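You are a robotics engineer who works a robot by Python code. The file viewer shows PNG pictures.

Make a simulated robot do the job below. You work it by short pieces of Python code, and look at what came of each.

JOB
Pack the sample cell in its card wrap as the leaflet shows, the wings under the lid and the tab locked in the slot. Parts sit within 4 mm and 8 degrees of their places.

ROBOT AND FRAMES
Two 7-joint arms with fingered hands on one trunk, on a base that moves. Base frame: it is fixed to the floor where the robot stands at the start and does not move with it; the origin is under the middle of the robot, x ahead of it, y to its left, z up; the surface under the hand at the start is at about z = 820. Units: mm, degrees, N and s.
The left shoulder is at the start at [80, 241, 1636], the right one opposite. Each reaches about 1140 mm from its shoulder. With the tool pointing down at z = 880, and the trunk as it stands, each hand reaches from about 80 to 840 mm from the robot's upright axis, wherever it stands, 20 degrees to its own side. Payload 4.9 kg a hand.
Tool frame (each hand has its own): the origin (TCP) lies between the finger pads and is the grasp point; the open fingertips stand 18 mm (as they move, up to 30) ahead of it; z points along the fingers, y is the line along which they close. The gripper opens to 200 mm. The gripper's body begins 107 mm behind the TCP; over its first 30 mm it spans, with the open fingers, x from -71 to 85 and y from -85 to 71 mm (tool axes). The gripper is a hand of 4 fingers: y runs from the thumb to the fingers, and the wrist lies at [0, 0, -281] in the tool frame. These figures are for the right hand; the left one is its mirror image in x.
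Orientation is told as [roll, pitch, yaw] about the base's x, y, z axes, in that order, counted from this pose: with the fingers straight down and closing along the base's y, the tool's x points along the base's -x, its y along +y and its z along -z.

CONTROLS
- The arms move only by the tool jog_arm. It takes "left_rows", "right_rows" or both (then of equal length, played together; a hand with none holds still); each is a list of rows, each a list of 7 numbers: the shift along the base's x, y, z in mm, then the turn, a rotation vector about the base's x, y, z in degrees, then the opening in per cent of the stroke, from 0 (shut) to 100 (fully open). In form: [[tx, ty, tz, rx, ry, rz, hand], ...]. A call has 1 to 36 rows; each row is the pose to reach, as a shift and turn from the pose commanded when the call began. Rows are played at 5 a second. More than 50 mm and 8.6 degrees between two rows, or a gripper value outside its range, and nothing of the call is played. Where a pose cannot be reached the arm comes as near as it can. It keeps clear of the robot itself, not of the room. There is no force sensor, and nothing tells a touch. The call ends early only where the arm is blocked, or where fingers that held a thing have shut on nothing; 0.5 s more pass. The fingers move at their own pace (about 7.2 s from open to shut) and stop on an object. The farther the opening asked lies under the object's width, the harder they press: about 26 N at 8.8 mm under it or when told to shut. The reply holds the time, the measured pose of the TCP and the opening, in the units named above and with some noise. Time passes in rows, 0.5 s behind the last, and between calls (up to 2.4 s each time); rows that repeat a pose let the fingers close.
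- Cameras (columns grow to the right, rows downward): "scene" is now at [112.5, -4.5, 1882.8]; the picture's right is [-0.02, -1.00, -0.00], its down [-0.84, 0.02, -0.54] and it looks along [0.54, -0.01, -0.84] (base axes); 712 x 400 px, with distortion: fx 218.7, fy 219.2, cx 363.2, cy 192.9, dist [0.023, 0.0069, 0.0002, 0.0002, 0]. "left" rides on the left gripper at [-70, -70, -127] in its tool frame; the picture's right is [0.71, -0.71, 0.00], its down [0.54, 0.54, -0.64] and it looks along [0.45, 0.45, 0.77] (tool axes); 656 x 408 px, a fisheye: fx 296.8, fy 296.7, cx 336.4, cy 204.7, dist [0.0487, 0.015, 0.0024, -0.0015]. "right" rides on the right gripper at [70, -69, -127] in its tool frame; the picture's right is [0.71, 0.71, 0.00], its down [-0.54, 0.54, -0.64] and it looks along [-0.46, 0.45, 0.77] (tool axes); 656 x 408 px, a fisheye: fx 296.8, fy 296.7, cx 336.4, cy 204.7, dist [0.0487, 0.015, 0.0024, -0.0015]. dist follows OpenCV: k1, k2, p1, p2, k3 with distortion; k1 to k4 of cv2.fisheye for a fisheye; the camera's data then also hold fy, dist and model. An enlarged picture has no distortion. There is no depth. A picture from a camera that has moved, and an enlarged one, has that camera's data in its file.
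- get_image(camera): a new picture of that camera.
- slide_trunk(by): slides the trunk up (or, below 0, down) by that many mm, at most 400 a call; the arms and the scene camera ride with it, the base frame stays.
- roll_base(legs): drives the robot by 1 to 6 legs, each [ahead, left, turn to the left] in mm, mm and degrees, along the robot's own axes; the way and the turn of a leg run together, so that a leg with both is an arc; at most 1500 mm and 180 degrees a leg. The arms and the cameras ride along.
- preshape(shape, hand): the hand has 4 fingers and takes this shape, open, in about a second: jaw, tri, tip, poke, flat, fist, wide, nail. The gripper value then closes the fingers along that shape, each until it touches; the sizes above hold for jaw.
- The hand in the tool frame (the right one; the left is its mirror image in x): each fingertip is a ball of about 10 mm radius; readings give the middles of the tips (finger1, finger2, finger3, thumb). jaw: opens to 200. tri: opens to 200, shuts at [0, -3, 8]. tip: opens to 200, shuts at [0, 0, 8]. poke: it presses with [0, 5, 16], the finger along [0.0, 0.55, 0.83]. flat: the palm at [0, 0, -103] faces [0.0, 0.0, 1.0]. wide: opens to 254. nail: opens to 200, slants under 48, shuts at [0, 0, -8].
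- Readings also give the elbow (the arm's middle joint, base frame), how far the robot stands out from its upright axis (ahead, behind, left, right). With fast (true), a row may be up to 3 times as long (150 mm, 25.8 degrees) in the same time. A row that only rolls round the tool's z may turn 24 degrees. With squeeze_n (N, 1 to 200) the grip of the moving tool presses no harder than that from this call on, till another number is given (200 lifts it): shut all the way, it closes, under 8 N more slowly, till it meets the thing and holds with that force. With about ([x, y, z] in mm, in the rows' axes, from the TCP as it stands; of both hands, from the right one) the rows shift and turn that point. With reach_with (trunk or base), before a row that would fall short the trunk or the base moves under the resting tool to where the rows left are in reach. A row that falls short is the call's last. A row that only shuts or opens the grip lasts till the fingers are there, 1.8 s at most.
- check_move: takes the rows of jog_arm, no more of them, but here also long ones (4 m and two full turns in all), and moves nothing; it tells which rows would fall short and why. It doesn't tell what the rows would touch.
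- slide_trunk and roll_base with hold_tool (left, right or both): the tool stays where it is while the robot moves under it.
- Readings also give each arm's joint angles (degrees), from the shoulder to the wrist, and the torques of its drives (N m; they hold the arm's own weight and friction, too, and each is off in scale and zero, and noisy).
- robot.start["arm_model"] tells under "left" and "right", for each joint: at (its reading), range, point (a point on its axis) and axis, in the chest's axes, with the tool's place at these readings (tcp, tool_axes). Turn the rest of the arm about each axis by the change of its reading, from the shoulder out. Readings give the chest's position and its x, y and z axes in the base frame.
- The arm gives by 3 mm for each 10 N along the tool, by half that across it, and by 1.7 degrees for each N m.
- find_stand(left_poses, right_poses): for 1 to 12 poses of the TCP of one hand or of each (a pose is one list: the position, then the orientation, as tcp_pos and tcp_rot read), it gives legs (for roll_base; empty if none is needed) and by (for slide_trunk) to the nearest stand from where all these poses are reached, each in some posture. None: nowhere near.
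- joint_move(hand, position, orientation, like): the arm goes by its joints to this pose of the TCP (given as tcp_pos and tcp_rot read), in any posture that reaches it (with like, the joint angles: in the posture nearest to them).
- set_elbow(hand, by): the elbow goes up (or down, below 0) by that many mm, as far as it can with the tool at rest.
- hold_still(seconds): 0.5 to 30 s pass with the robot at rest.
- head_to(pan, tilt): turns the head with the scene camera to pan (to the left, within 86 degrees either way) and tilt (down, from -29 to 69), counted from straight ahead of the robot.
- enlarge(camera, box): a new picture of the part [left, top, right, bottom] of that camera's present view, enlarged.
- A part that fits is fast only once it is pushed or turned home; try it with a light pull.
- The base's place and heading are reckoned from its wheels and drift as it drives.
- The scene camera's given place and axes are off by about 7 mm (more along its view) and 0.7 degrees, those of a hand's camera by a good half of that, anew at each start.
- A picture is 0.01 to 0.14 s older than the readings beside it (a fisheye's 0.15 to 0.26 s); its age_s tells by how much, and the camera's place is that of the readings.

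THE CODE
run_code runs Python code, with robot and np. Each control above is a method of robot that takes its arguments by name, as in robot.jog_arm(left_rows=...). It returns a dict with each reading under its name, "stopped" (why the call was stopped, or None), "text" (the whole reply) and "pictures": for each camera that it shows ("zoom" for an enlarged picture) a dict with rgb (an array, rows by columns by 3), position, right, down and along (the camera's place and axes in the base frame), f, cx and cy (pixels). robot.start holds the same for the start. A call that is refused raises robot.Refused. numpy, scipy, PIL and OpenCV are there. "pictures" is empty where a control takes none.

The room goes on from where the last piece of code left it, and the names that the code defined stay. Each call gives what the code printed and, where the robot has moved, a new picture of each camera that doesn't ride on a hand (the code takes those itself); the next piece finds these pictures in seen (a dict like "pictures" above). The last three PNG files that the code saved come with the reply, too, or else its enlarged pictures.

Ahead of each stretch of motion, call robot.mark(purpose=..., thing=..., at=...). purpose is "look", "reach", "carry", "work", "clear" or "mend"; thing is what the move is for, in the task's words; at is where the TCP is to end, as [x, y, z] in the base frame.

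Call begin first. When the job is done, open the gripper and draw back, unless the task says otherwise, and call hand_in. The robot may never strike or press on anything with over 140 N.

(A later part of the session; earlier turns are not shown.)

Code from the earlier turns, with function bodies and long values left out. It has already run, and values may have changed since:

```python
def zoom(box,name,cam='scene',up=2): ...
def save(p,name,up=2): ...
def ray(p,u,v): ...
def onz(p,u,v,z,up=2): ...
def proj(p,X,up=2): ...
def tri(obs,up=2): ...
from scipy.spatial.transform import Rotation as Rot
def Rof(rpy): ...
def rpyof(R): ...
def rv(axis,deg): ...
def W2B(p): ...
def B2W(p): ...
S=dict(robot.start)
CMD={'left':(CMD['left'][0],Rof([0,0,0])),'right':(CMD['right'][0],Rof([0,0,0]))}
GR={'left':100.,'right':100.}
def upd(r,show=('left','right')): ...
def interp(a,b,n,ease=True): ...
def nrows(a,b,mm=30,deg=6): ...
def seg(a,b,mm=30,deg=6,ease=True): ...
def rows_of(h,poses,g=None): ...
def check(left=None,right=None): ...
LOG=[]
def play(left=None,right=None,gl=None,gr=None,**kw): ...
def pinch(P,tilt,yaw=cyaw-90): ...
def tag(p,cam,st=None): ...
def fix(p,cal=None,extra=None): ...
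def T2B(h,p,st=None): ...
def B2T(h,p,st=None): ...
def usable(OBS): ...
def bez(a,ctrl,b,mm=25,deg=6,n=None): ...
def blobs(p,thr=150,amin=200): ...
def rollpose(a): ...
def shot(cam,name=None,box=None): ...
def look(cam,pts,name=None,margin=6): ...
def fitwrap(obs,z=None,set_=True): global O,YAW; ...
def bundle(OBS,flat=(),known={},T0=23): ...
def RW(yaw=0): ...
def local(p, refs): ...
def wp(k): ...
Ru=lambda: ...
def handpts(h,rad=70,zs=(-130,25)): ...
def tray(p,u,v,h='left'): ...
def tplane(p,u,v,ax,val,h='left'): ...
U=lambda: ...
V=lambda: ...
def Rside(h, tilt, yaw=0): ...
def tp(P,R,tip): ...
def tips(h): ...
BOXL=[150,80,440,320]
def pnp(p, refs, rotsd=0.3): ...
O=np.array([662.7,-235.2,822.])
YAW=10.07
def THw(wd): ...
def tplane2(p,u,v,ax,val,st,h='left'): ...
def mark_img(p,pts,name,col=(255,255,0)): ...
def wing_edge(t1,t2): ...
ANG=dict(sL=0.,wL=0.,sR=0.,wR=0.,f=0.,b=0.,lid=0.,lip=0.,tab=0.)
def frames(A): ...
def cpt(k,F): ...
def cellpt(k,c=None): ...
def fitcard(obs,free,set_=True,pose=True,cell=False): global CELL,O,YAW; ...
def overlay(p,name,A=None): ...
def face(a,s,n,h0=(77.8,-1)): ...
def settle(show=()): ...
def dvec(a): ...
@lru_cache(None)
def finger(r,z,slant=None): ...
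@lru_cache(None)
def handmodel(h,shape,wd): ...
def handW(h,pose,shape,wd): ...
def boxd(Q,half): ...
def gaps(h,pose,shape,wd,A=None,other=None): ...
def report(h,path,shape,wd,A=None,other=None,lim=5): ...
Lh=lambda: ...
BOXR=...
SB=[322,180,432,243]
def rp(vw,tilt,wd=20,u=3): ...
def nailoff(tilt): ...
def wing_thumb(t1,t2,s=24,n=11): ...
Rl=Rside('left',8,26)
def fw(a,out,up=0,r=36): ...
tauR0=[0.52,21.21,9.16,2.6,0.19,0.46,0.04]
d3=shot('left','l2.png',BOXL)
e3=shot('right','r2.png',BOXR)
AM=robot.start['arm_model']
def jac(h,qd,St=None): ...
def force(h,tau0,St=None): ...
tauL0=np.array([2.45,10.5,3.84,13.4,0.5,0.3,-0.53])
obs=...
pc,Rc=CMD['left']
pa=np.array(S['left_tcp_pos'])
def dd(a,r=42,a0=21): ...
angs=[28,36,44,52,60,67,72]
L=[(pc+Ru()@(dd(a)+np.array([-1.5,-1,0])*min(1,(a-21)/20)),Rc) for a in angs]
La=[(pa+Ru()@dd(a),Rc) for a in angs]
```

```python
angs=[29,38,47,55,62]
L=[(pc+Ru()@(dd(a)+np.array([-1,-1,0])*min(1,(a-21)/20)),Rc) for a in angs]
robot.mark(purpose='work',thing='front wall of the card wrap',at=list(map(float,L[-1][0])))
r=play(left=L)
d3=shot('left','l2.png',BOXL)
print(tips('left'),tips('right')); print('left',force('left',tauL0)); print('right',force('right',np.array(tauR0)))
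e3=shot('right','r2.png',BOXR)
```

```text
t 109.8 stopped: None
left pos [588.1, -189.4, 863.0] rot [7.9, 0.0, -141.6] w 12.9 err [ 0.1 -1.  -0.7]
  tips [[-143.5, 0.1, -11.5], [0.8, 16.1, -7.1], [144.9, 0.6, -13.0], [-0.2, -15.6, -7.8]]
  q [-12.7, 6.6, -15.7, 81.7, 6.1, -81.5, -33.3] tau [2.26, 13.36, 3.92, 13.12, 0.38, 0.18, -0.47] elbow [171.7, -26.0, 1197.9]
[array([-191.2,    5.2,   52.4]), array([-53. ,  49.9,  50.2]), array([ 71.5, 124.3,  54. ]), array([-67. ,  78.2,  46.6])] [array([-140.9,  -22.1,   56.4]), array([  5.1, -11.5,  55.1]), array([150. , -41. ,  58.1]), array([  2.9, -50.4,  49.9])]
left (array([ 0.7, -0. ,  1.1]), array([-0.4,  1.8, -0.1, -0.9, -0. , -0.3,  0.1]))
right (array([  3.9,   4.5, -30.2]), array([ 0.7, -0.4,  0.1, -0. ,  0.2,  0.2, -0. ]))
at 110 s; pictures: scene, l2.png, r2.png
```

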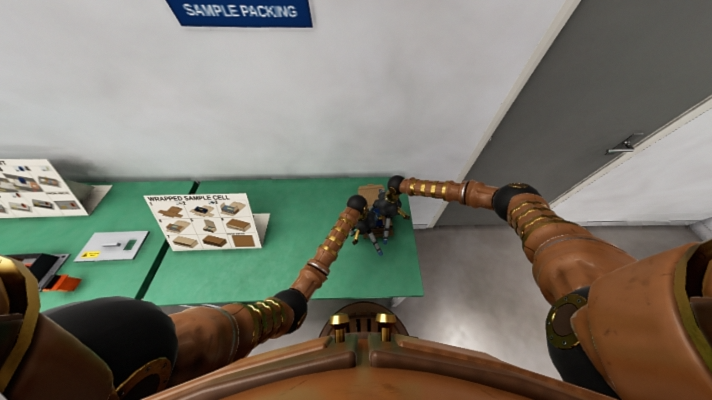

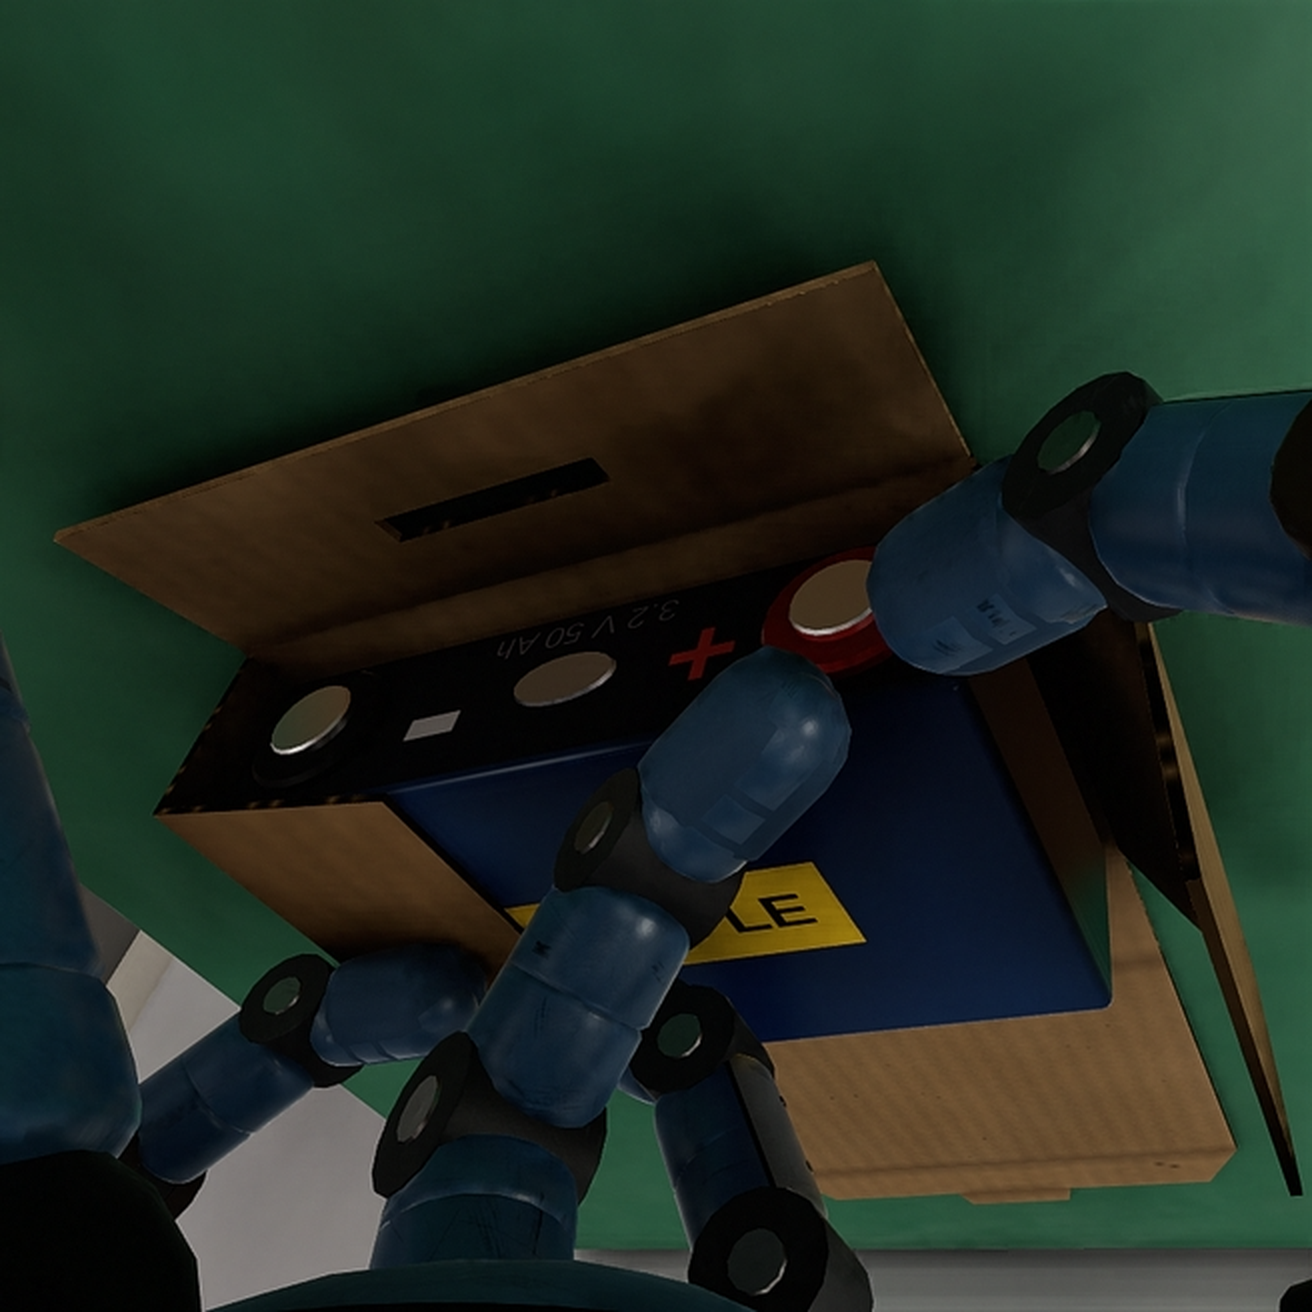

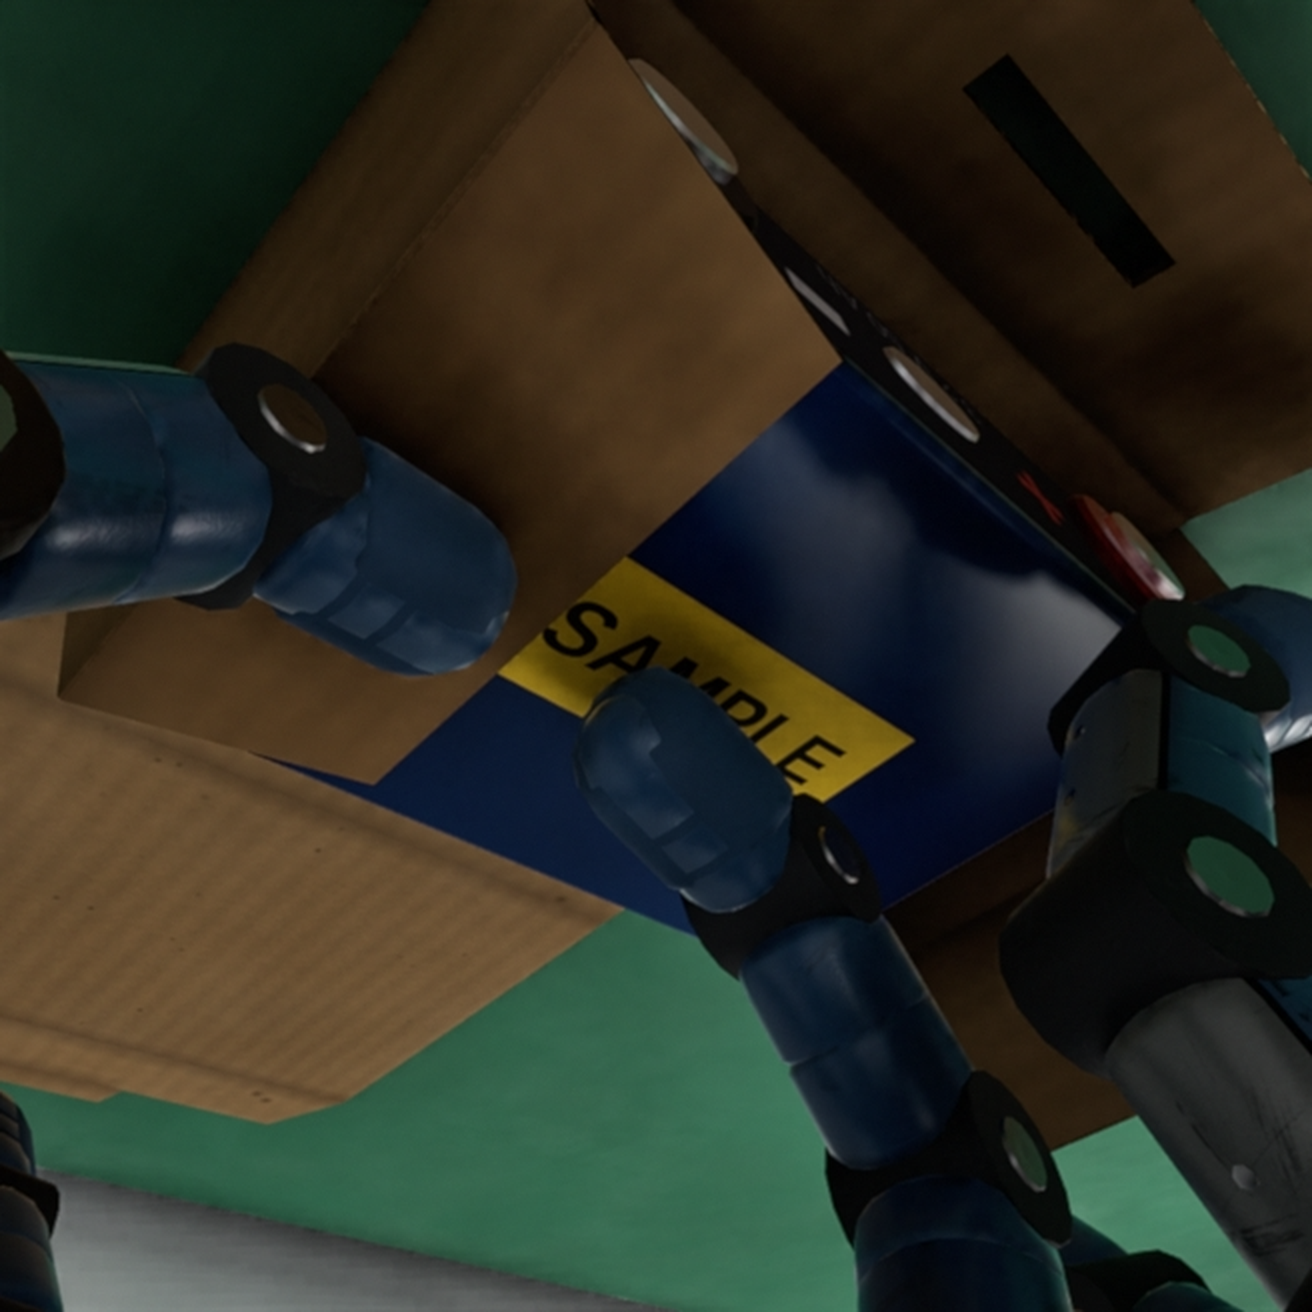

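```python
d3=shot('left','l2.png',BOXL); s3=shot('scene','s2.png',SB)
obs=[('fR',d3,(55,540)),('fL',d3,(874,268)),('slot4',d3,(592,457)),('slot3',d3,(610,480)),('slot1',d3,(374,521)),('slot2',d3,(401,542)),('bFR',d3,(250,657)),('bFL',d3,(969,458)),
 ('slot1',e3,(1009,54)),('slot2',e3,(962,89)),('slot4',e3,(1176,262)),('slot3',e3,(1136,288)),('bFL',e3,(1182,526)),
 ('lidL',d3,(1236,1149)),('lipL',d3,(1214,1181)),('tabL',d3,(1069,1199)),
 ('lidL',e3,(349,1099)),('lipL',e3,(271,1123)),('wRf-',e3,(842,362)),('wRb-',e3,(376,783)),('wRf-',d3,(382,802)),('lFL',d3,(813,862)),('lBL',d3,(866,942)),('lFL',e3,(915,741)),('wLb.',d3,(1296,1195))]
fitcard(obs,['f','sR','wR','wL'],cell=True)
print(O,YAW)
```

```text
pose d [-0.3 -0.4  0.6] cell [ 3.8  0.4 -0.4] {'f': (15.5, 0.5), 'sR': (95.8, 0.4), 'wR': (83.7, 0.6), 'wL': (30.9, 0.5)} cam shifts {('left', 109.8): array([-0.2,  0.2, -0.3]), ('right', 109.8): array([ 0.2, -0.2, -0.2])} worst bFL 3.6
[ 661.3 -236.7  822. ] 14.540396343360033
at 110 s; pictures: l2.png, s2.png
```

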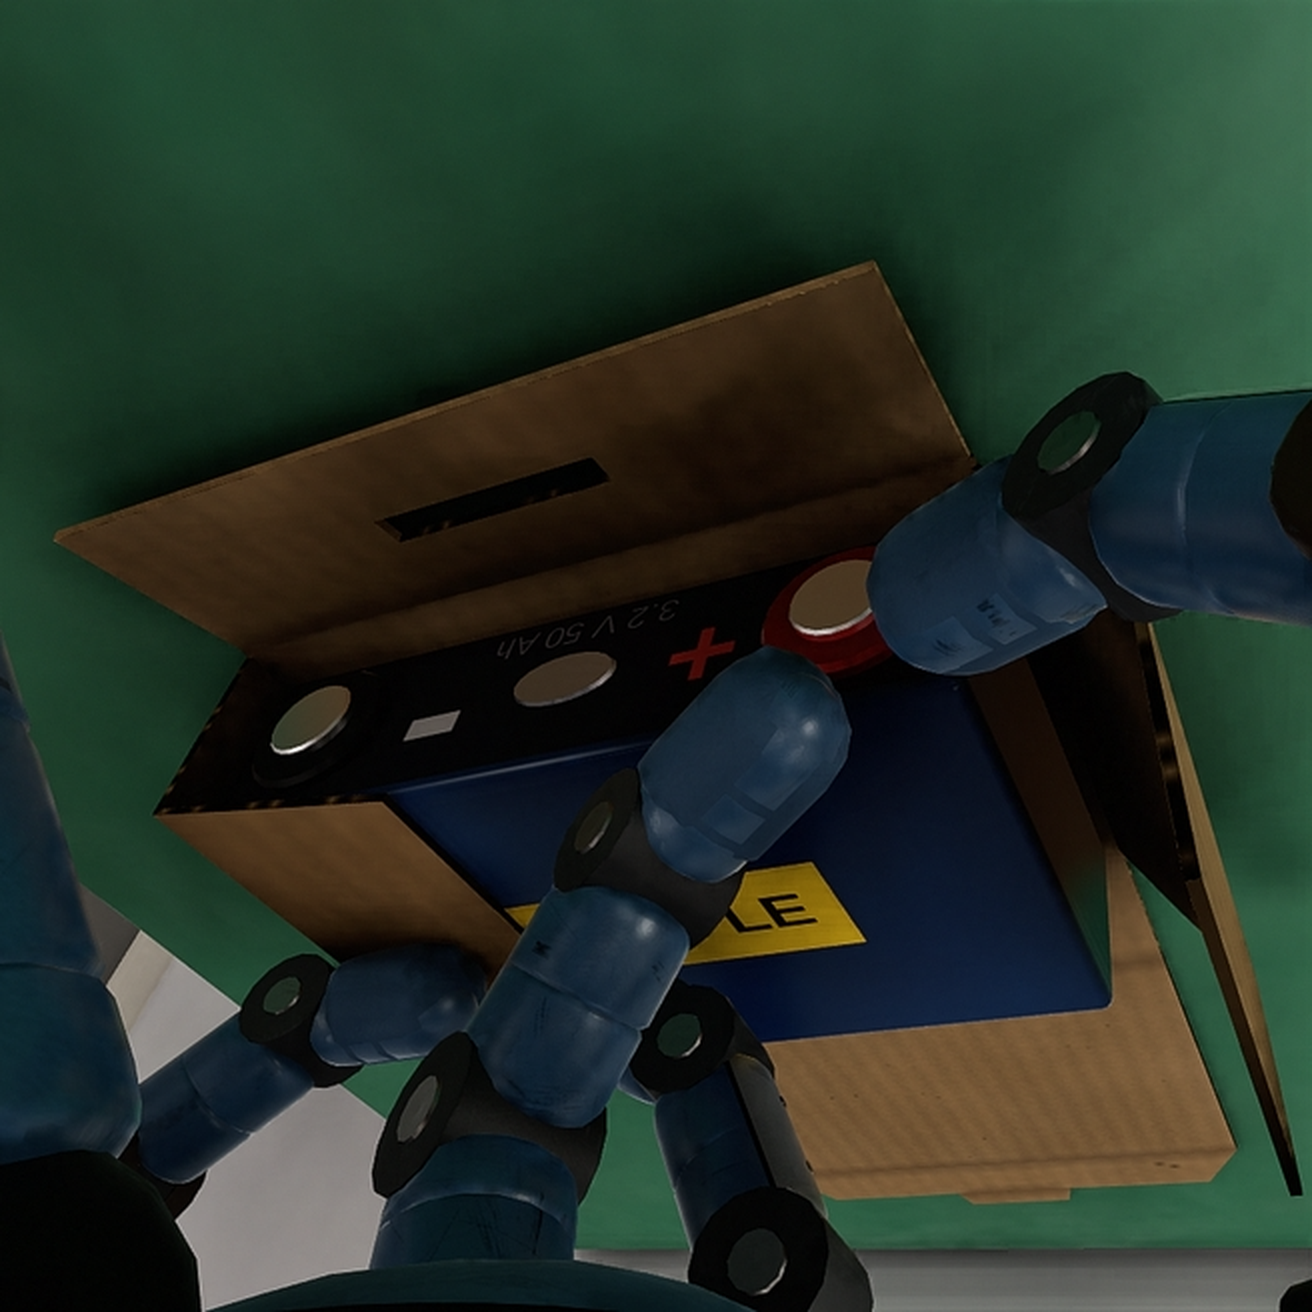

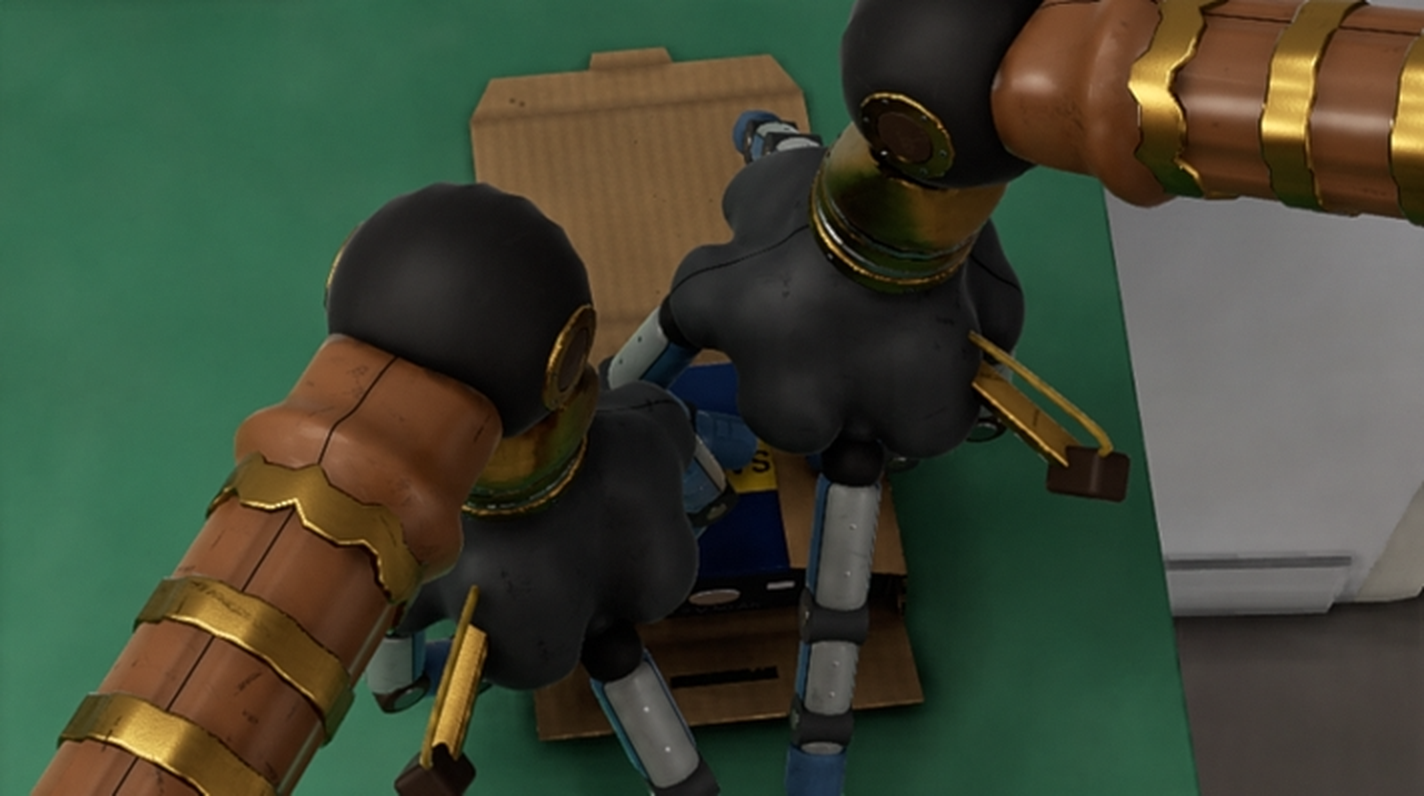

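```python
def Rx(pitch,roll=0,yaw=0): return rv([0,0,1],yaw)@rv(U(),roll)@rv(V(),-pitch)@RW(-135)
def jz(r): return 8 if r<=110 else 8-(r-110)*.6
def xp(P2,s,pitch,dw=0):
    r=s/2**.5; return tp(P2,Rx(pitch,np.degrees(np.arcsin(dw/s))),[0,r,jz(r)])
def wdx(s): return 2*(s/2**.5-10)
def mtips(h,pose,shape,wd):
    P,_,N=handW(h,pose,shape,wd); return {k:P[N==k+'.tip'][0] for k in('f1','f2','f3','th')}
Rpose=tp([33,-52,51],Rside('right',10,45),THw(20))
print(mtips('right',Rpose,'nail',20))
for s,pitch,dw in((166,13,18),(140,16,16),(110,21,6),(90,27,0)):
    ps=xp([-35,-45,52],s,pitch,dw); print(s,wdx(s),mtips('left',ps,'jaw',wdx(s)),'wrist',B2W(ps[0]+ps[1]@[0,0,-281]))
    report('left',[ps],'jaw',wdx(s),None,('right',Rpose,'nail',20),lim=12)
report('right',[Rpose],'nail',20,lim=12)
Afold=dict(ANG,sL=92,wL=88,b=90)
ps=xp([-35,-45,52],90,27)
for el in (60,55,50,45): print(el,end=' '); report('left',[ps],'jaw',wdx(90),dict(Afold,lid=90-el),lim=12)
# right at the lid's side edge
def lidp(u,out,up=0,yaw=33,tilt=8,wd=20):
    d=np.array([-np.sin(np.radians(yaw)),np.cos(np.radians(yaw)),0]); c=np.array([u,-77.5-out,-1]); return tp(c-8.3*d+[0,0,8.4+up],Rside('right',tilt,yaw),THw(wd))
for u in (150,160,170):
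    print(u,end=' '); report('right',[lidp(u,0)],'nail',20,None,('left',ps,'jaw',wdx(90)),lim=8)
check(right=[Rpose,lidp(160,10,30),lidp(160,0)])
```

```text
@lru_cache(None)
{'f1': array([ -83.1, -140.9,   58.3]), 'f2': array([  5. , -24. ,  57.9]), 'f3': array([121.9,  64.1,  58.3]), 'th': array([ 32.8, -51.8,  50.9])}
166 214.75945135393377 {'f1': array([-196.8,  -41. ,   14.9]), 'f2': array([-34.9, -45.1,  52.1]), 'f3': array([-34.9, 120.1,  70.1]), 'th': array([-196.8,  124.1,   32.9])} wrist [-179.9    9.5  318.1]
left f2.tip-wR 0.9@0; f3.dist-wL 1.8@0; f2.tip-cell 2.1@0; f2.dist-wR 6.2@0; f3.tip-wL 6.3@0; f1.tip-table 6.9@0; f2.dist-cell 7.4@0; f3.mid-wL 8.4@0; f2.dist-otherhand 24.3@0; f2.tip-otherhand 24.3@0; f2.mid-otherhand 27.0@0
140 177.98989873223329 {'f1': array([-169.6,  -40.6,   13.7]), 'f2': array([-35., -45.,  52.]), 'f3': array([-35. ,  94.1,  68. ]), 'th': array([-169.6,   98.5,   29.7])} wrist [-181.9   -5.   316.8]
left f3.tip-wL -2.4@0; f3.dist-wL -2.1@0; f2.tip-wR 0.8@0; f2.tip-cell 2.0@0; f1.tip-table 5.7@0; f2.dist-wR 6.5@0; f2.dist-cell 7.7@0; f1.dist-table 11.3@0; f2.tip-otherhand 24.3@0; f2.dist-otherhand 24.4@0
110 135.56349186104043 {'f1': array([-137.8,  -43. ,   12.6]), 'f2': array([-34.9, -45.2,  52. ]), 'f3': array([-34.9,  65. ,  58.1]), 'th': array([-137.8,   67.1,   18.6])} wrist [-189.9   -3.7  304.7]
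left f2.tip-wR 0.8@0; f2.tip-cell 2.0@0; f1.tip-table 4.6@0; f2.dist-wR 6.5@0; f2.dist-cell 7.7@0; f3.tip-cell 8.1@0; f1.dist-table 8.9@0; th.tip-table 10.6@0; f2.tip-otherhand 24.2@0; f2.dist-otherhand 24.4@0
90 107.27922061357854 {'f1': array([-115.1,  -44.9,   11.2]), 'f2': array([-35.1, -44.9,  52. ]), 'f3': array([-35.1,  44.9,  52. ]), 'th': array([-115.1,   44.9,   11.2])} wrist [-206.3   -0.   289.1]
left f2.tip-wR 0.7@0; f2.tip-cell 2.0@0; f3.tip-cell 2.0@0; f1.tip-table 3.2@0; th.tip-table 3.2@0; f2.dist-wR 6.3@0; f1.dist-table 6.4@0; th.dist-table 6.4@0; f2.dist-cell 7.5@0; f3.dist-cell 7.5@0; f1.tip-f 10.7@0; th.tip-f 10.7@0; f2.tip-otherhand 24.3@0; f2.dist-otherhand 24.5@0
right th.tip-wR -0.2@0; th.dist-wR 0.4@0; th.tip-cell 0.9@0; th.dist-cell 1.6@0; th.dist-sR 5.3@0; f2.tip-wR 7.3@0; th.mid-wR 7.6@0; f2.tip-cell 7.9@0; th.mid-sR 7.9@0; th.mid-cell 8.1@0; f2.dist-cell 10.6@0; f2.dist-wR 11.3@0
60 left f2.tip-wR 0.7@0; f3.tip-wL 0.8@0; f2.tip-cell 2.0@0; f3.tip-cell 2.0@0; f1.tip-table 3.2@0; th.tip-table 3.2@0; f3.dist-wL 6.3@0; f2.dist-wR 6.3@0; f1.dist-table 6.4@0; th.dist-table 6.4@0; f2.dist-cell 7.5@0; f3.dist-cell 7.5@0; f1.tip-f 10.7@0; th.tip-f 10.7@0
55 left f2.tip-wR 0.7@0; f3.tip-wL 0.8@0; f2.tip-cell 2.0@0; f3.tip-cell 2.0@0; f1.tip-table 3.2@0; th.tip-table 3.2@0; f3.dist-wL 6.3@0; f2.dist-wR 6.3@0; f1.dist-table 6.4@0; th.dist-table 6.4@0; f2.dist-cell 7.5@0; f3.dist-cell 7.5@0; f1.tip-f 10.7@0; th.tip-f 10.7@0
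50 left f2.tip-wR 0.7@0; f3.tip-wL 0.8@0; f2.tip-cell 2.0@0; f3.tip-cell 2.0@0; f1.tip-table 3.2@0; th.tip-table 3.2@0; f3.dist-wL 6.3@0; f2.dist-wR 6.3@0; f1.dist-table 6.4@0; th.dist-table 6.4@0; f2.dist-cell 7.5@0; f3.dist-cell 7.5@0; f1.tip-f 10.7@0; th.tip-f 10.7@0
45 left f2.tip-wR 0.7@0; f3.tip-wL 0.8@0; f2.tip-cell 2.0@0; f3.tip-cell 2.0@0; f1.tip-table 3.2@0; th.tip-table 3.2@0; f3.dist-wL 6.3@0; f2.dist-wR 6.3@0; f1.dist-table 6.4@0; th.dist-table 6.4@0; f2.dist-cell 7.5@0; f3.dist-cell 7.5@0; f3.prox-lip 9.6@0; f2.prox-lip 9.6@0; f1.tip-f 10.7@0; th.tip-f 10.7@0; f3.mid-lip 11.2@0; f2.mid-lip 11.2@0
150 right th.tip-table -0.7@0; th.tip-lid -0.0@0; th.dist-table 0.2@0; f2.tip-lid 2.9@0; th.dist-lid 4.4@0; f2.tip-table 4.9@0; f2.dist-lid 5.4@0; f1.tip-table 6.1@0; f3.tip-table 6.1@0; th.mid-table 7.3@0; f2.dist-table 7.4@0
160 right th.tip-table -0.7@0; th.tip-lid -0.0@0; th.dist-table 0.2@0; f2.tip-lid 2.9@0; th.dist-lid 4.4@0; f2.tip-table 4.9@0; f2.dist-lid 5.4@0; f1.tip-table 6.1@0; f3.tip-table 6.1@0; th.mid-table 7.3@0; f2.dist-table 7.4@0; f3.tip-wall 13.6@0; f3.dist-wall 16.0@0
170 right th.tip-table -0.7@0; th.tip-lid -0.0@0; th.dist-table 0.2@0; f2.tip-lid 2.9@0; f3.tip-wall 3.7@0; th.dist-lid 4.4@0; f2.tip-table 4.9@0; f2.dist-lid 5.4@0; f1.tip-table 6.1@0; f3.tip-table 6.1@0; f3.dist-wall 6.1@0; th.mid-table 7.3@0; f2.dist-table 7.4@0; f3.mid-wall 16.4@0
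right hand would fall short: row 2, 3 (row 2: the arm is stretched; short by 17.0 mm and 1.0 degrees; the last pose is in reach with the trunk moved by -50.0 mm; with reach_with the robot looks for a place from which the rows are in reach)
right fingertips at the last pose, as now bent (base frame): [[728.0, -372.0, 838.0], [812.0, -251.0, 836.0], [926.0, -157.0, 838.0], [841.0, -278.0, 831.0]]
at 110 s; pictures: scene
```

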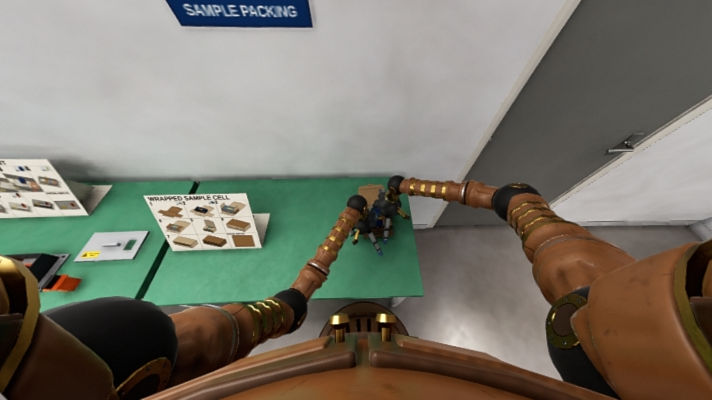

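```python
Lpre=xp([-85,-42,80],166,13,18)
L=bez(CMD['left'],[CMD['left'][0]+Ru()@[-35,5,22]],Lpre,n=8)
r1=(CMD['right'][0]+[0,0,16.3],CMD['right'][1]); print(mtips('right',r1,'nail',20))
Rr_=[(CMD['right'][0]+[0,0,9],CMD['right'][1]),r1]+interp(r1,Rpose,6,False)
report('left',L,'nail',13,None,[('right',p,'nail',20) for p in Rr_],lim=10)
for wd in (60,120,200,254): report('left',[Lpre],'jaw',wd,None,('right',Rpose,'nail',20),lim=15)
check(left=L,right=Rr_)
print([np.round(np.degrees(Rot.from_matrix(b[1]@a[1].T).magnitude()),1) for a,b in zip(Rr_,Rr_[1:])])
```

```text
{'f1': array([-141.8,  -19.8,   58.1]), 'f2': array([ 4.3, -9.6, 57.7]), 'f3': array([147.5, -40.2,  58.1]), 'th': array([  1.5, -48.9,  50.7])}
left f3.mid-wL 9.5@0; f2.prox-otherhand 12.3@0; body-otherhand 12.4@0
left 
left 
left 
left 
every row is in reach
left fingertips at the last pose, as now bent (base frame): [[416.0, -360.0, 873.0], [501.0, -247.0, 905.0], [558.0, -118.0, 942.0], [474.0, -231.0, 902.0]]
right fingertips at the last pose, as now bent (base frame): [[615.0, -395.0, 882.0], [672.0, -260.0, 880.0], [763.0, -144.0, 882.0], [706.0, -279.0, 875.0]]
[np.float64(0.0), np.float64(8.2), np.float64(8.2), np.float64(8.2), np.float64(8.2), np.float64(8.2), np.float64(8.2)]
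at 110 s; pictures: scene
```

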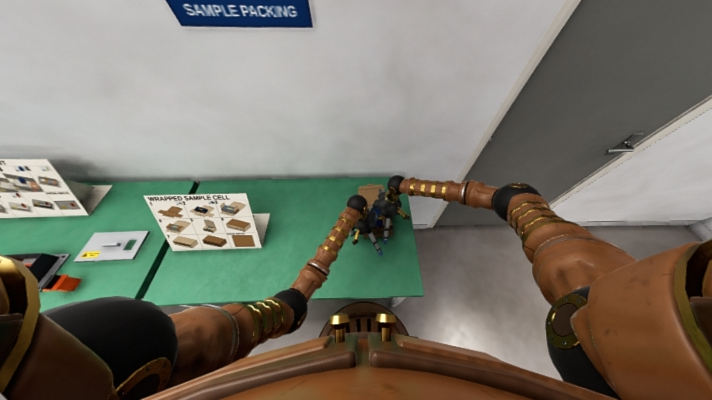

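```python
def tinterp(a,b,tip,n,ease=False):
    tip=np.array(tip,float); A_=(a[0]+a[1]@tip,a[1]); B_=(b[0]+b[1]@tip,b[1])
    return [(p-R@tip,R) for p,R in interp(A_,B_,n,ease)]
Rpose=tp([31,-52,54],Rside('right',10,45),THw(20))
r1=(CMD['right'][0]+[0,0,19.3],CMD['right'][1])
Rr_=[(CMD['right'][0]+[0,0,11],CMD['right'][1]),r1]+tinterp(r1,Rpose,THw(20),7)
L=bez(CMD['left'],[CMD['left'][0]+Ru()@[-35,5,22]],Lpre,n=9)
robot.mark(purpose='reach',thing='wings of the card wrap',at=list(map(float,L[-1][0])))
r=play(left=L,right=Rr_)
r=robot.preshape(shape='wide',hand='left'); GR['left']=100; upd(r,('left',))
r=robot.slide_trunk(by=-140,hold_tool='both'); upd(r)
print(S['chest position'])
print(tips('left'),tips('right'))
d3=shot('left','l2.png'); s3=shot('scene','s2.png',[300,150,450,250]); e3=shot('right','r2.png',BOXR)
```

```text
t 112.8 stopped: None
left pos [489.3, -236.8, 895.1] rot [4.5, 13.5, -120.7] w 13.5 err [-0.1  1.  -0.8]
  tips [[-143.5, 0.1, -11.5], [0.8, 16.1, -7.1], [144.9, 0.6, -13.0], [-0.2, -15.6, -7.8]]
  q [-21.8, -1.9, -24.5, 95.0, -14.7, -89.8, 4.7] tau [2.4, 8.16, 3.69, 12.81, -0.37, 0.22, -0.64] elbow [99.5, -33.5, 1187.1]
right pos [685.3, -269.1, 873.2] rot [10.4, 0.2, 59.4] w 19.6 err [-0.7 -0.6  1.7]
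  tips [[145.3, -0.6, -13.0], [0.4, 19.1, -7.9], [-146.2, -0.3, -13.1], [-0.2, -18.6, -8.1]]
  q [28.0, 59.4, -116.0, 66.0, 80.3, -56.8, -94.6] tau [0.47, 25.11, 9.4, 1.29, 0.24, 0.17, 0.11] elbow [533.0, -570.2, 1391.0]
t 113.7 stopped: None
left pos [489.2, -236.8, 895.1] rot [4.5, 13.5, -120.7] w 243.9 err [-0.2  1.  -0.8]
  tips [[-135.0, 0.1, -5.3], [-0.5, 128.9, -3.2], [138.6, -0.2, -8.2], [-0.1, -134.6, -8.8]]
  q [-21.8, -1.9, -24.5, 95.0, -14.7, -89.8, 4.7] tau [2.53, 8.37, 2.96, 12.63, -0.43, 0.15, -0.5] elbow [99.5, -33.5, 1187.1]
t 116.5 stopped: None
left pos [489.1, -236.1, 896.5] rot [4.7, 13.4, -120.3] w 253.5 err [-0.3  1.7  0.6]
  tips [[-138.6, 0.5, -9.2], [-0.2, 138.2, -9.2], [137.0, -0.2, -9.1], [-0.2, -136.5, -11.7]]
  q [-23.5, 0.4, -23.6, 112.2, -14.5, -108.7, 1.4] tau [2.34, 9.16, 3.37, 12.22, -0.36, 0.13, -0.56] elbow [115.9, -37.6, 1048.3]
right pos [685.2, -269.5, 873.4] rot [10.2, 0.0, 59.4] w 20.3 err [-0.8 -1.   1.9]
  tips [[145.3, -0.6, -13.0], [0.4, 19.1, -7.9], [-146.2, -0.3, -13.1], [0.5, -20.1, -8.0]]
  q [34.5, 70.8, -114.2, 86.0, 81.7, -64.4, -84.5] tau [0.41, 25.23, 11.58, 0.76, 0.45, 0.35, 0.01] elbow [558.1, -627.6, 1336.1]
[48.7, -265.0, 1496.3]
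[array([-263.3,  -53.1,   51.3]), array([-72.9, -56.3,  94.4]), array([-74.7, 137.5, 115.1]), array([-263.9,  140.2,   74.9])] [array([ -86.1, -142.3,   64.1]), array([  2.3, -25.7,  62.6]), array([120.4,  63.6,  64.2]), array([ 29.5, -53.1,  55.7])]
at 116 s; pictures: scene, l2.png, s2.png, r2.png
```

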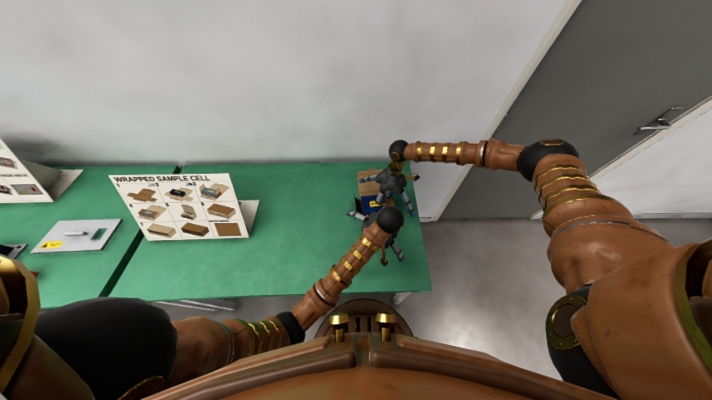

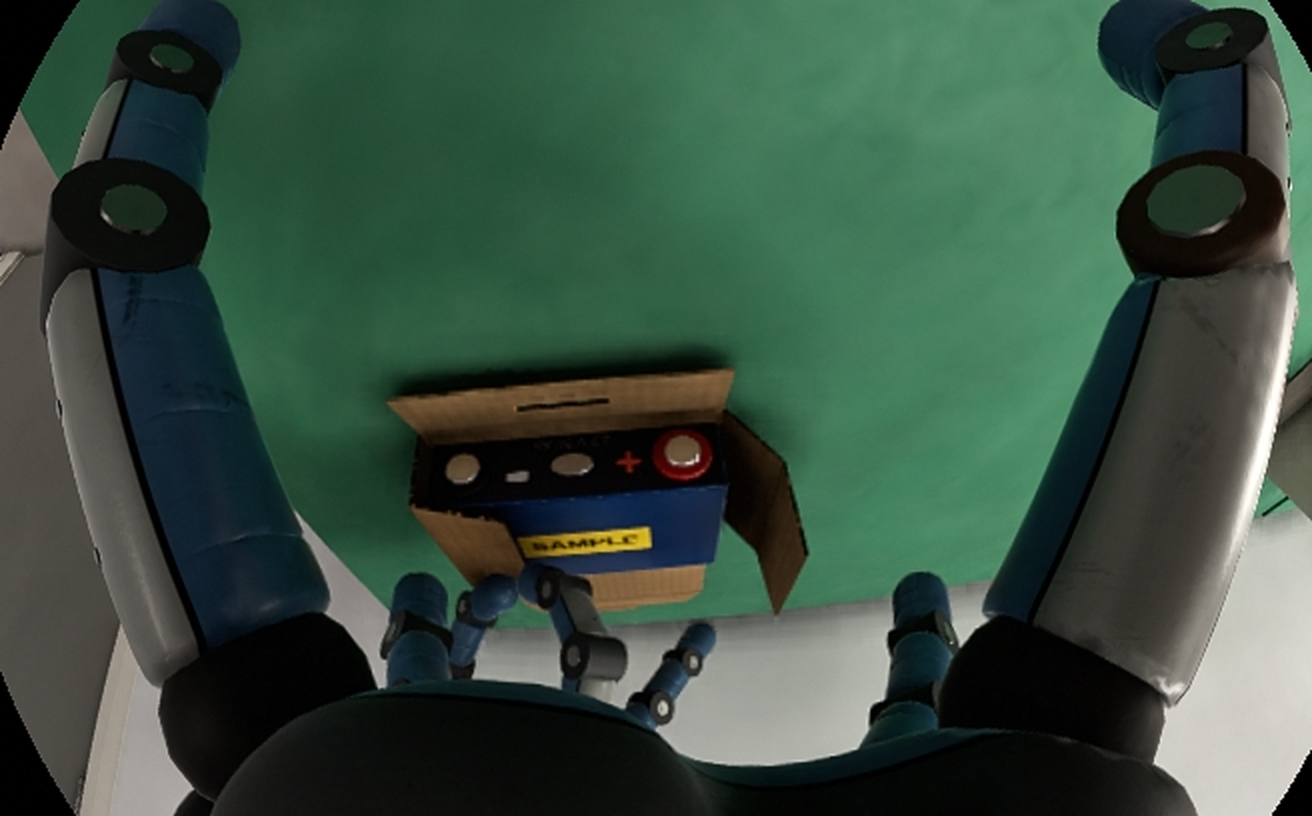

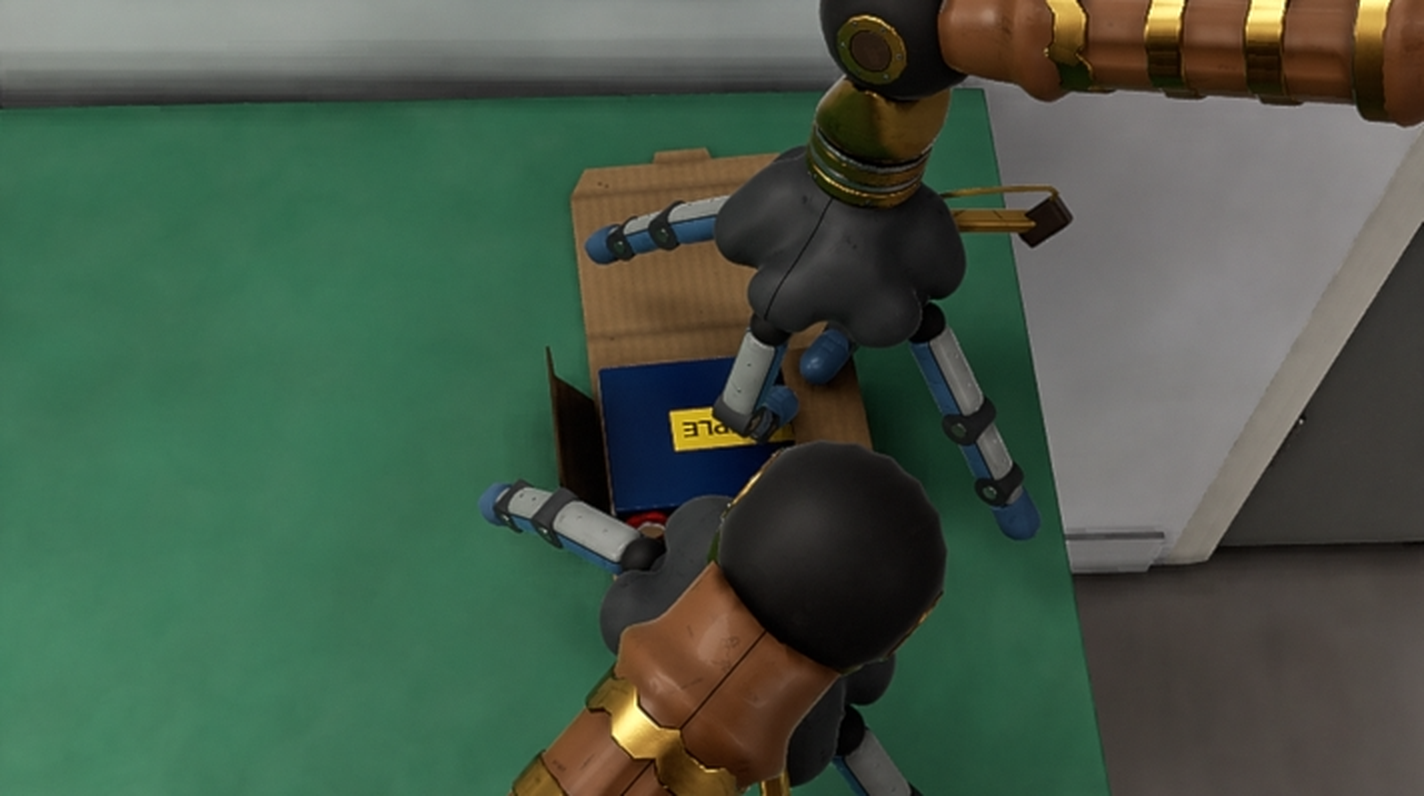

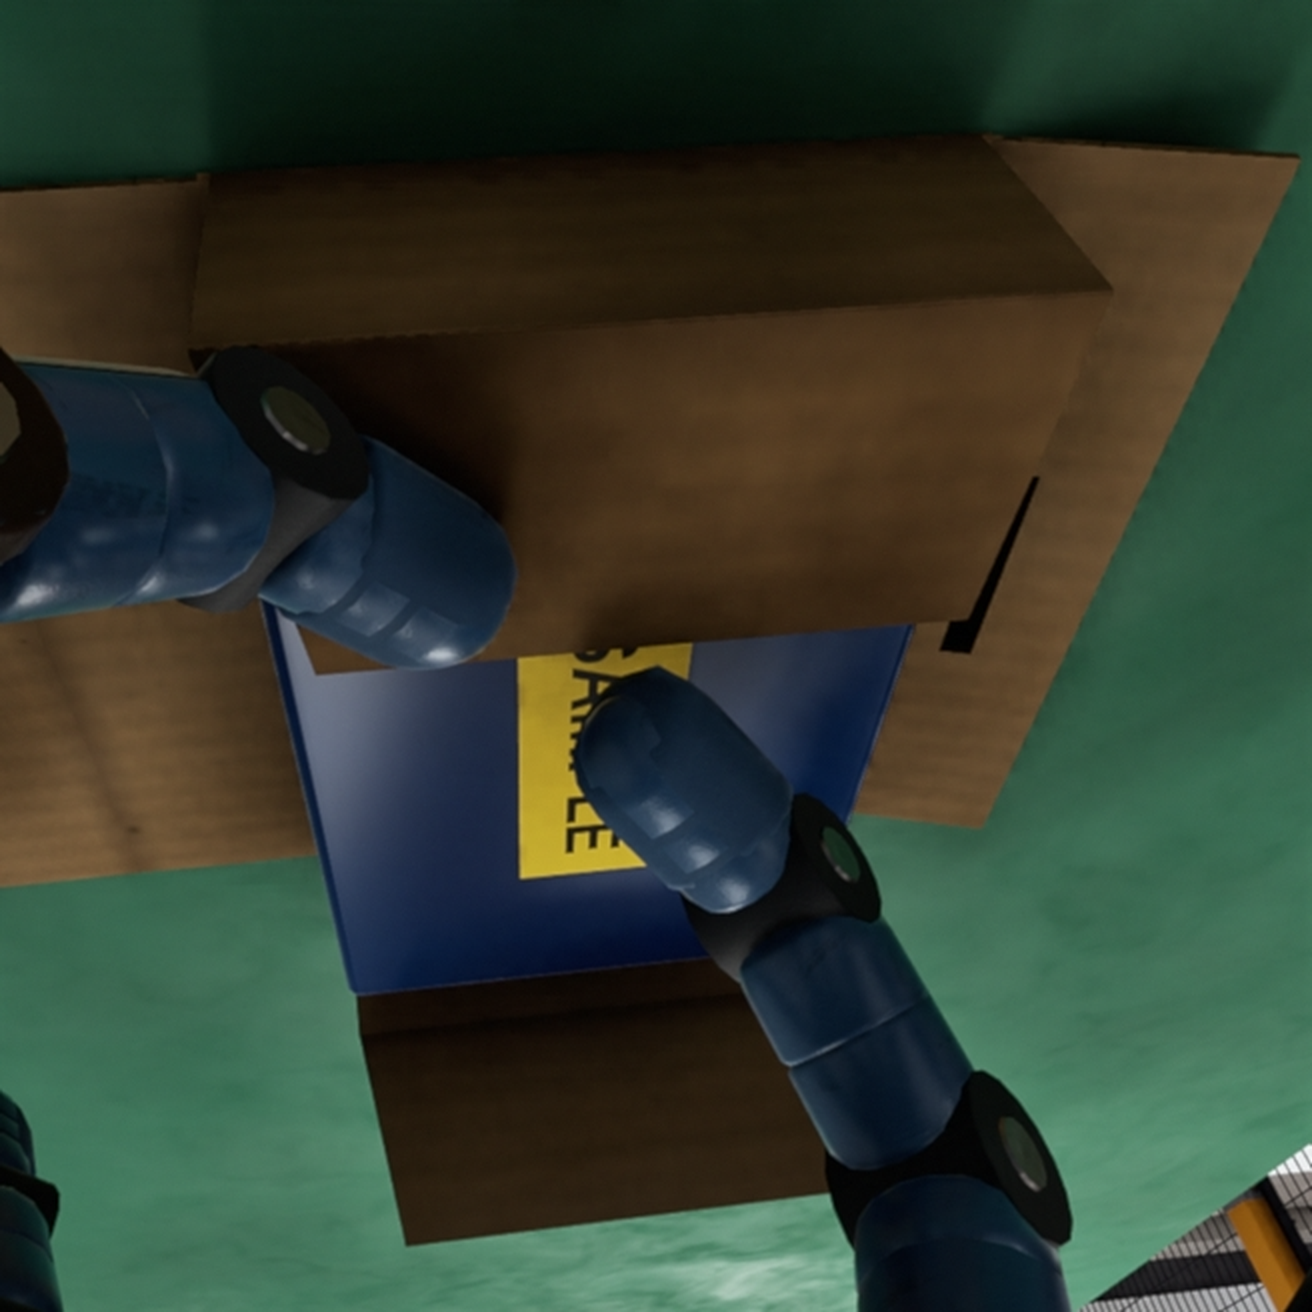

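```python
BX=[180,150,430,340]
d3=shot('left','l2.png',BX)
```

```text
at 116 s; pictures: l2.png
```

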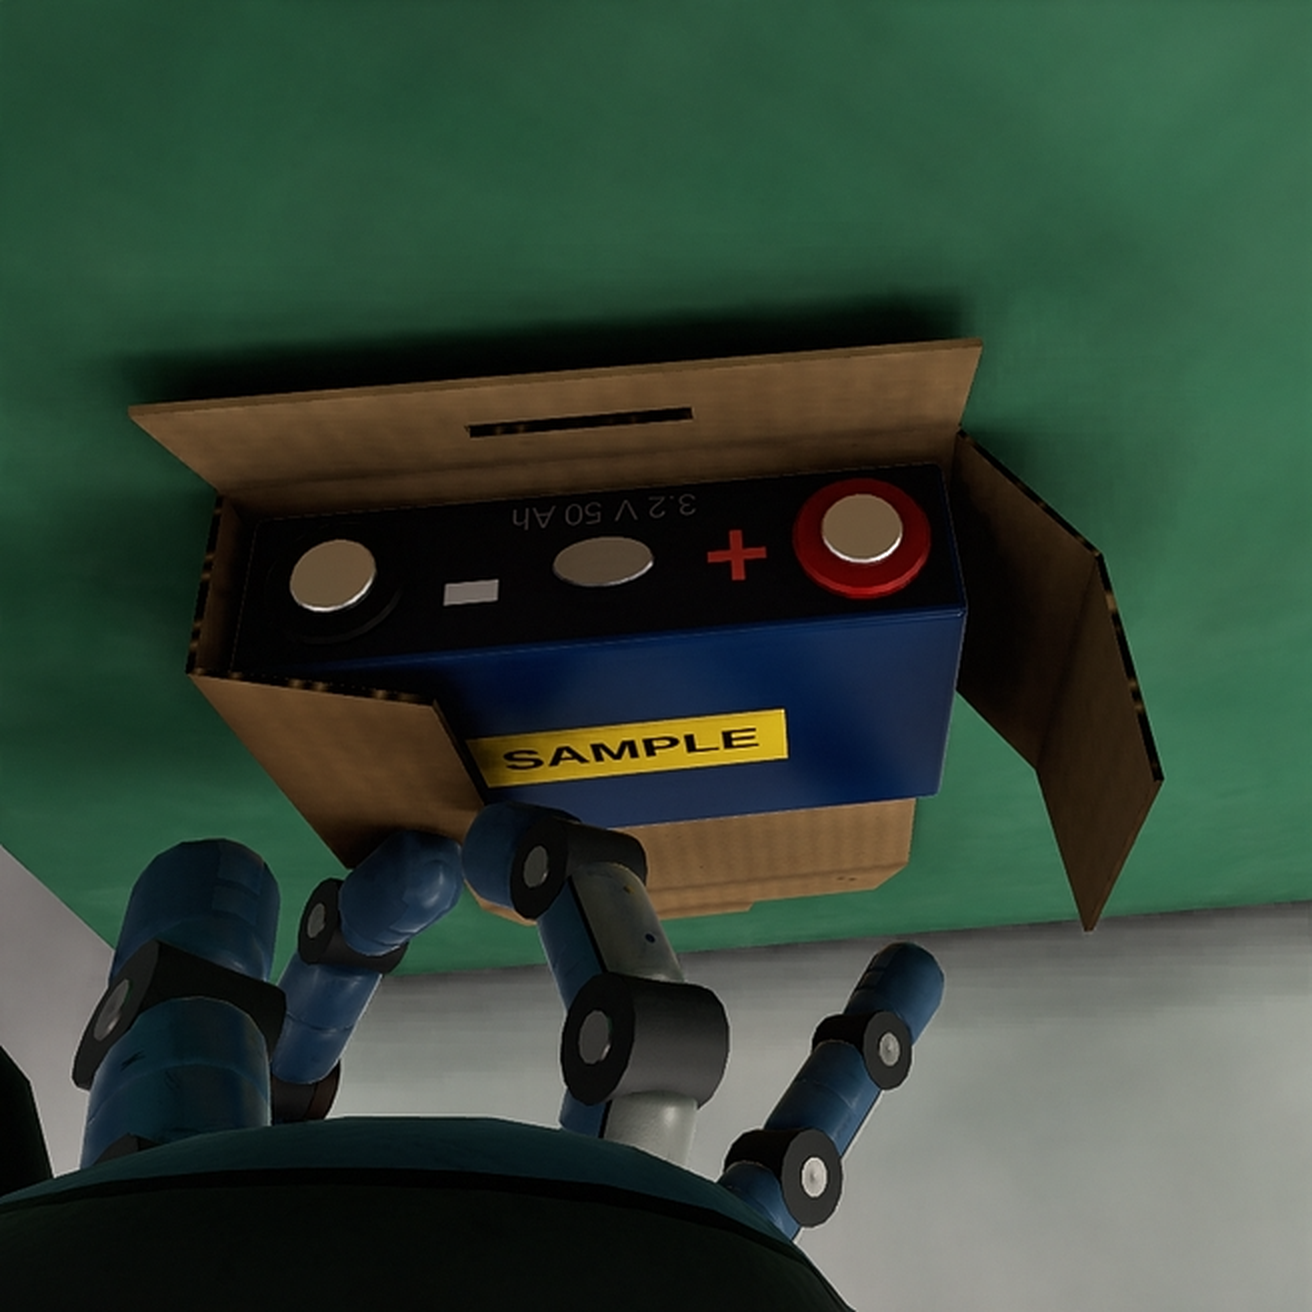

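```python
obs=[('fR',d3,(128,416)),('fL',d3,(982,348)),('slot4',d3,(692,407)),('slot1',d3,(466,426)),('sRf.',d3,(191,672)),('wRf.',d3,(437,703)),('sLf.',d3,(1099,558)),('wLf.',d3,(1160,780)),('wLb.',d3,(1091,932)),('lFL',d3,(785,709)),('lBL',d3,(788,758)),('lidL',d3,(907,863)),('lipL',d3,(875,888)),
 ('fR',e3,(1299,160)),('fL',e3,(984,828)),('sRf-',e3,(1112,290)),('sRb-',e3,(190,351)),('wRf-',e3,(969,619)),('wRb-',e3,(316,674)),('lBL',e3,(520,879)),('wLb',e3,(407,1245)),('slot4',e3,(971,652)),('slot3',e3,(940,650)),
 ('lipL',s3,(584,170)),('lidL',s3,(572,200)),('tabL',s3,(657,152)),('tabR',s3,(707,148)),('wLb.',s3,(548,348)),('lBL',s3,(669,411)),('lFL',s3,(676,451))]
fitcard(obs,['f','sR','wR','sL','wL'],cell=True); print(O,YAW)
gW=lambda s: 100*wdx(s)/254
Lland=xp([-35,-45,53],168,13,17)
L=bez(CMD['left'],[Lland[0]+Ru()@[-5,0,28]],Lland,n=7)
ws=list(np.linspace(254,wdx(168),8)[1:])
report('left',L,'jaw',ws,None,('right',CMD['right'],'nail',20),lim=10)
print(gW(168))
```

```text
pose d [-0.6 -0.8 -0.1] cell [ 3.6  0.2 -0.3] {'f': (15.0, 0.4), 'sR': (92.9, 0.3), 'wR': (77.1, 0.6), 'sL': (57.5, 0.6), 'wL': (28.0, 1.0)} cam shifts {('left', 116.5): array([-1.2,  0.3, -0.2]), ('right', 116.5): array([0.6, 1.4, 1.6]), ('scene', 116.5): array([ 0.1, -0.3,  0.1])} worst sRf. 2.3
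[ 660.9 -237.7  822. ] 14.478717539967654
left f2.tip-wR -3.5@6; f2.dist-wR 1.6@6; f2.tip-cell 3.1@6; f3.dist-wL 3.7@6; f1.tip-table 7.5@6; f3.tip-wL 8.4@6; f2.dist-cell 8.4@6; f3.mid-wL 8.8@6; f2.dist-otherhand 24.1@6; f2.tip-otherhand 24.1@6
85.66451908609447
at 116 s; pictures: none, as the robot has not moved
```

```python
robot.mark(purpose='reach',thing='wings of the card wrap',at=list(map(float,L[-1][0])))
r=play(left=L,gl=[100*w/254 for w in ws])
print(tips('left'))
d3=shot('left','l2.png',[150,130,500,360]); e3=shot('right','r2.png',BOXR)
```

```text
t 118.3 stopped: None
left pos [538.2, -226.8, 867.5] rot [5.1, 13.5, -120.4] w 205.9 err [1.1 1.3 0.2]
  tips [[-110.2, 0.6, 6.0], [0.3, 112.2, 4.6], [109.4, 0.1, 6.4], [-0.1, -113.4, 4.7]]
  q [-21.7, 3.8, -22.0, 104.6, -12.7, -103.4, -0.3] tau [2.9, 9.01, 3.7, 10.87, -0.18, -0.59, -0.63] elbow [146.8, -43.6, 1053.2]
[array([-189.9,  -34.5,   14. ]), array([-37.3, -38.6,  50.8]), array([-39.5, 117.2,  64.8]), array([-193.5,  123. ,   31.1])]
at 119 s; pictures: scene, l2.png, r2.png
```

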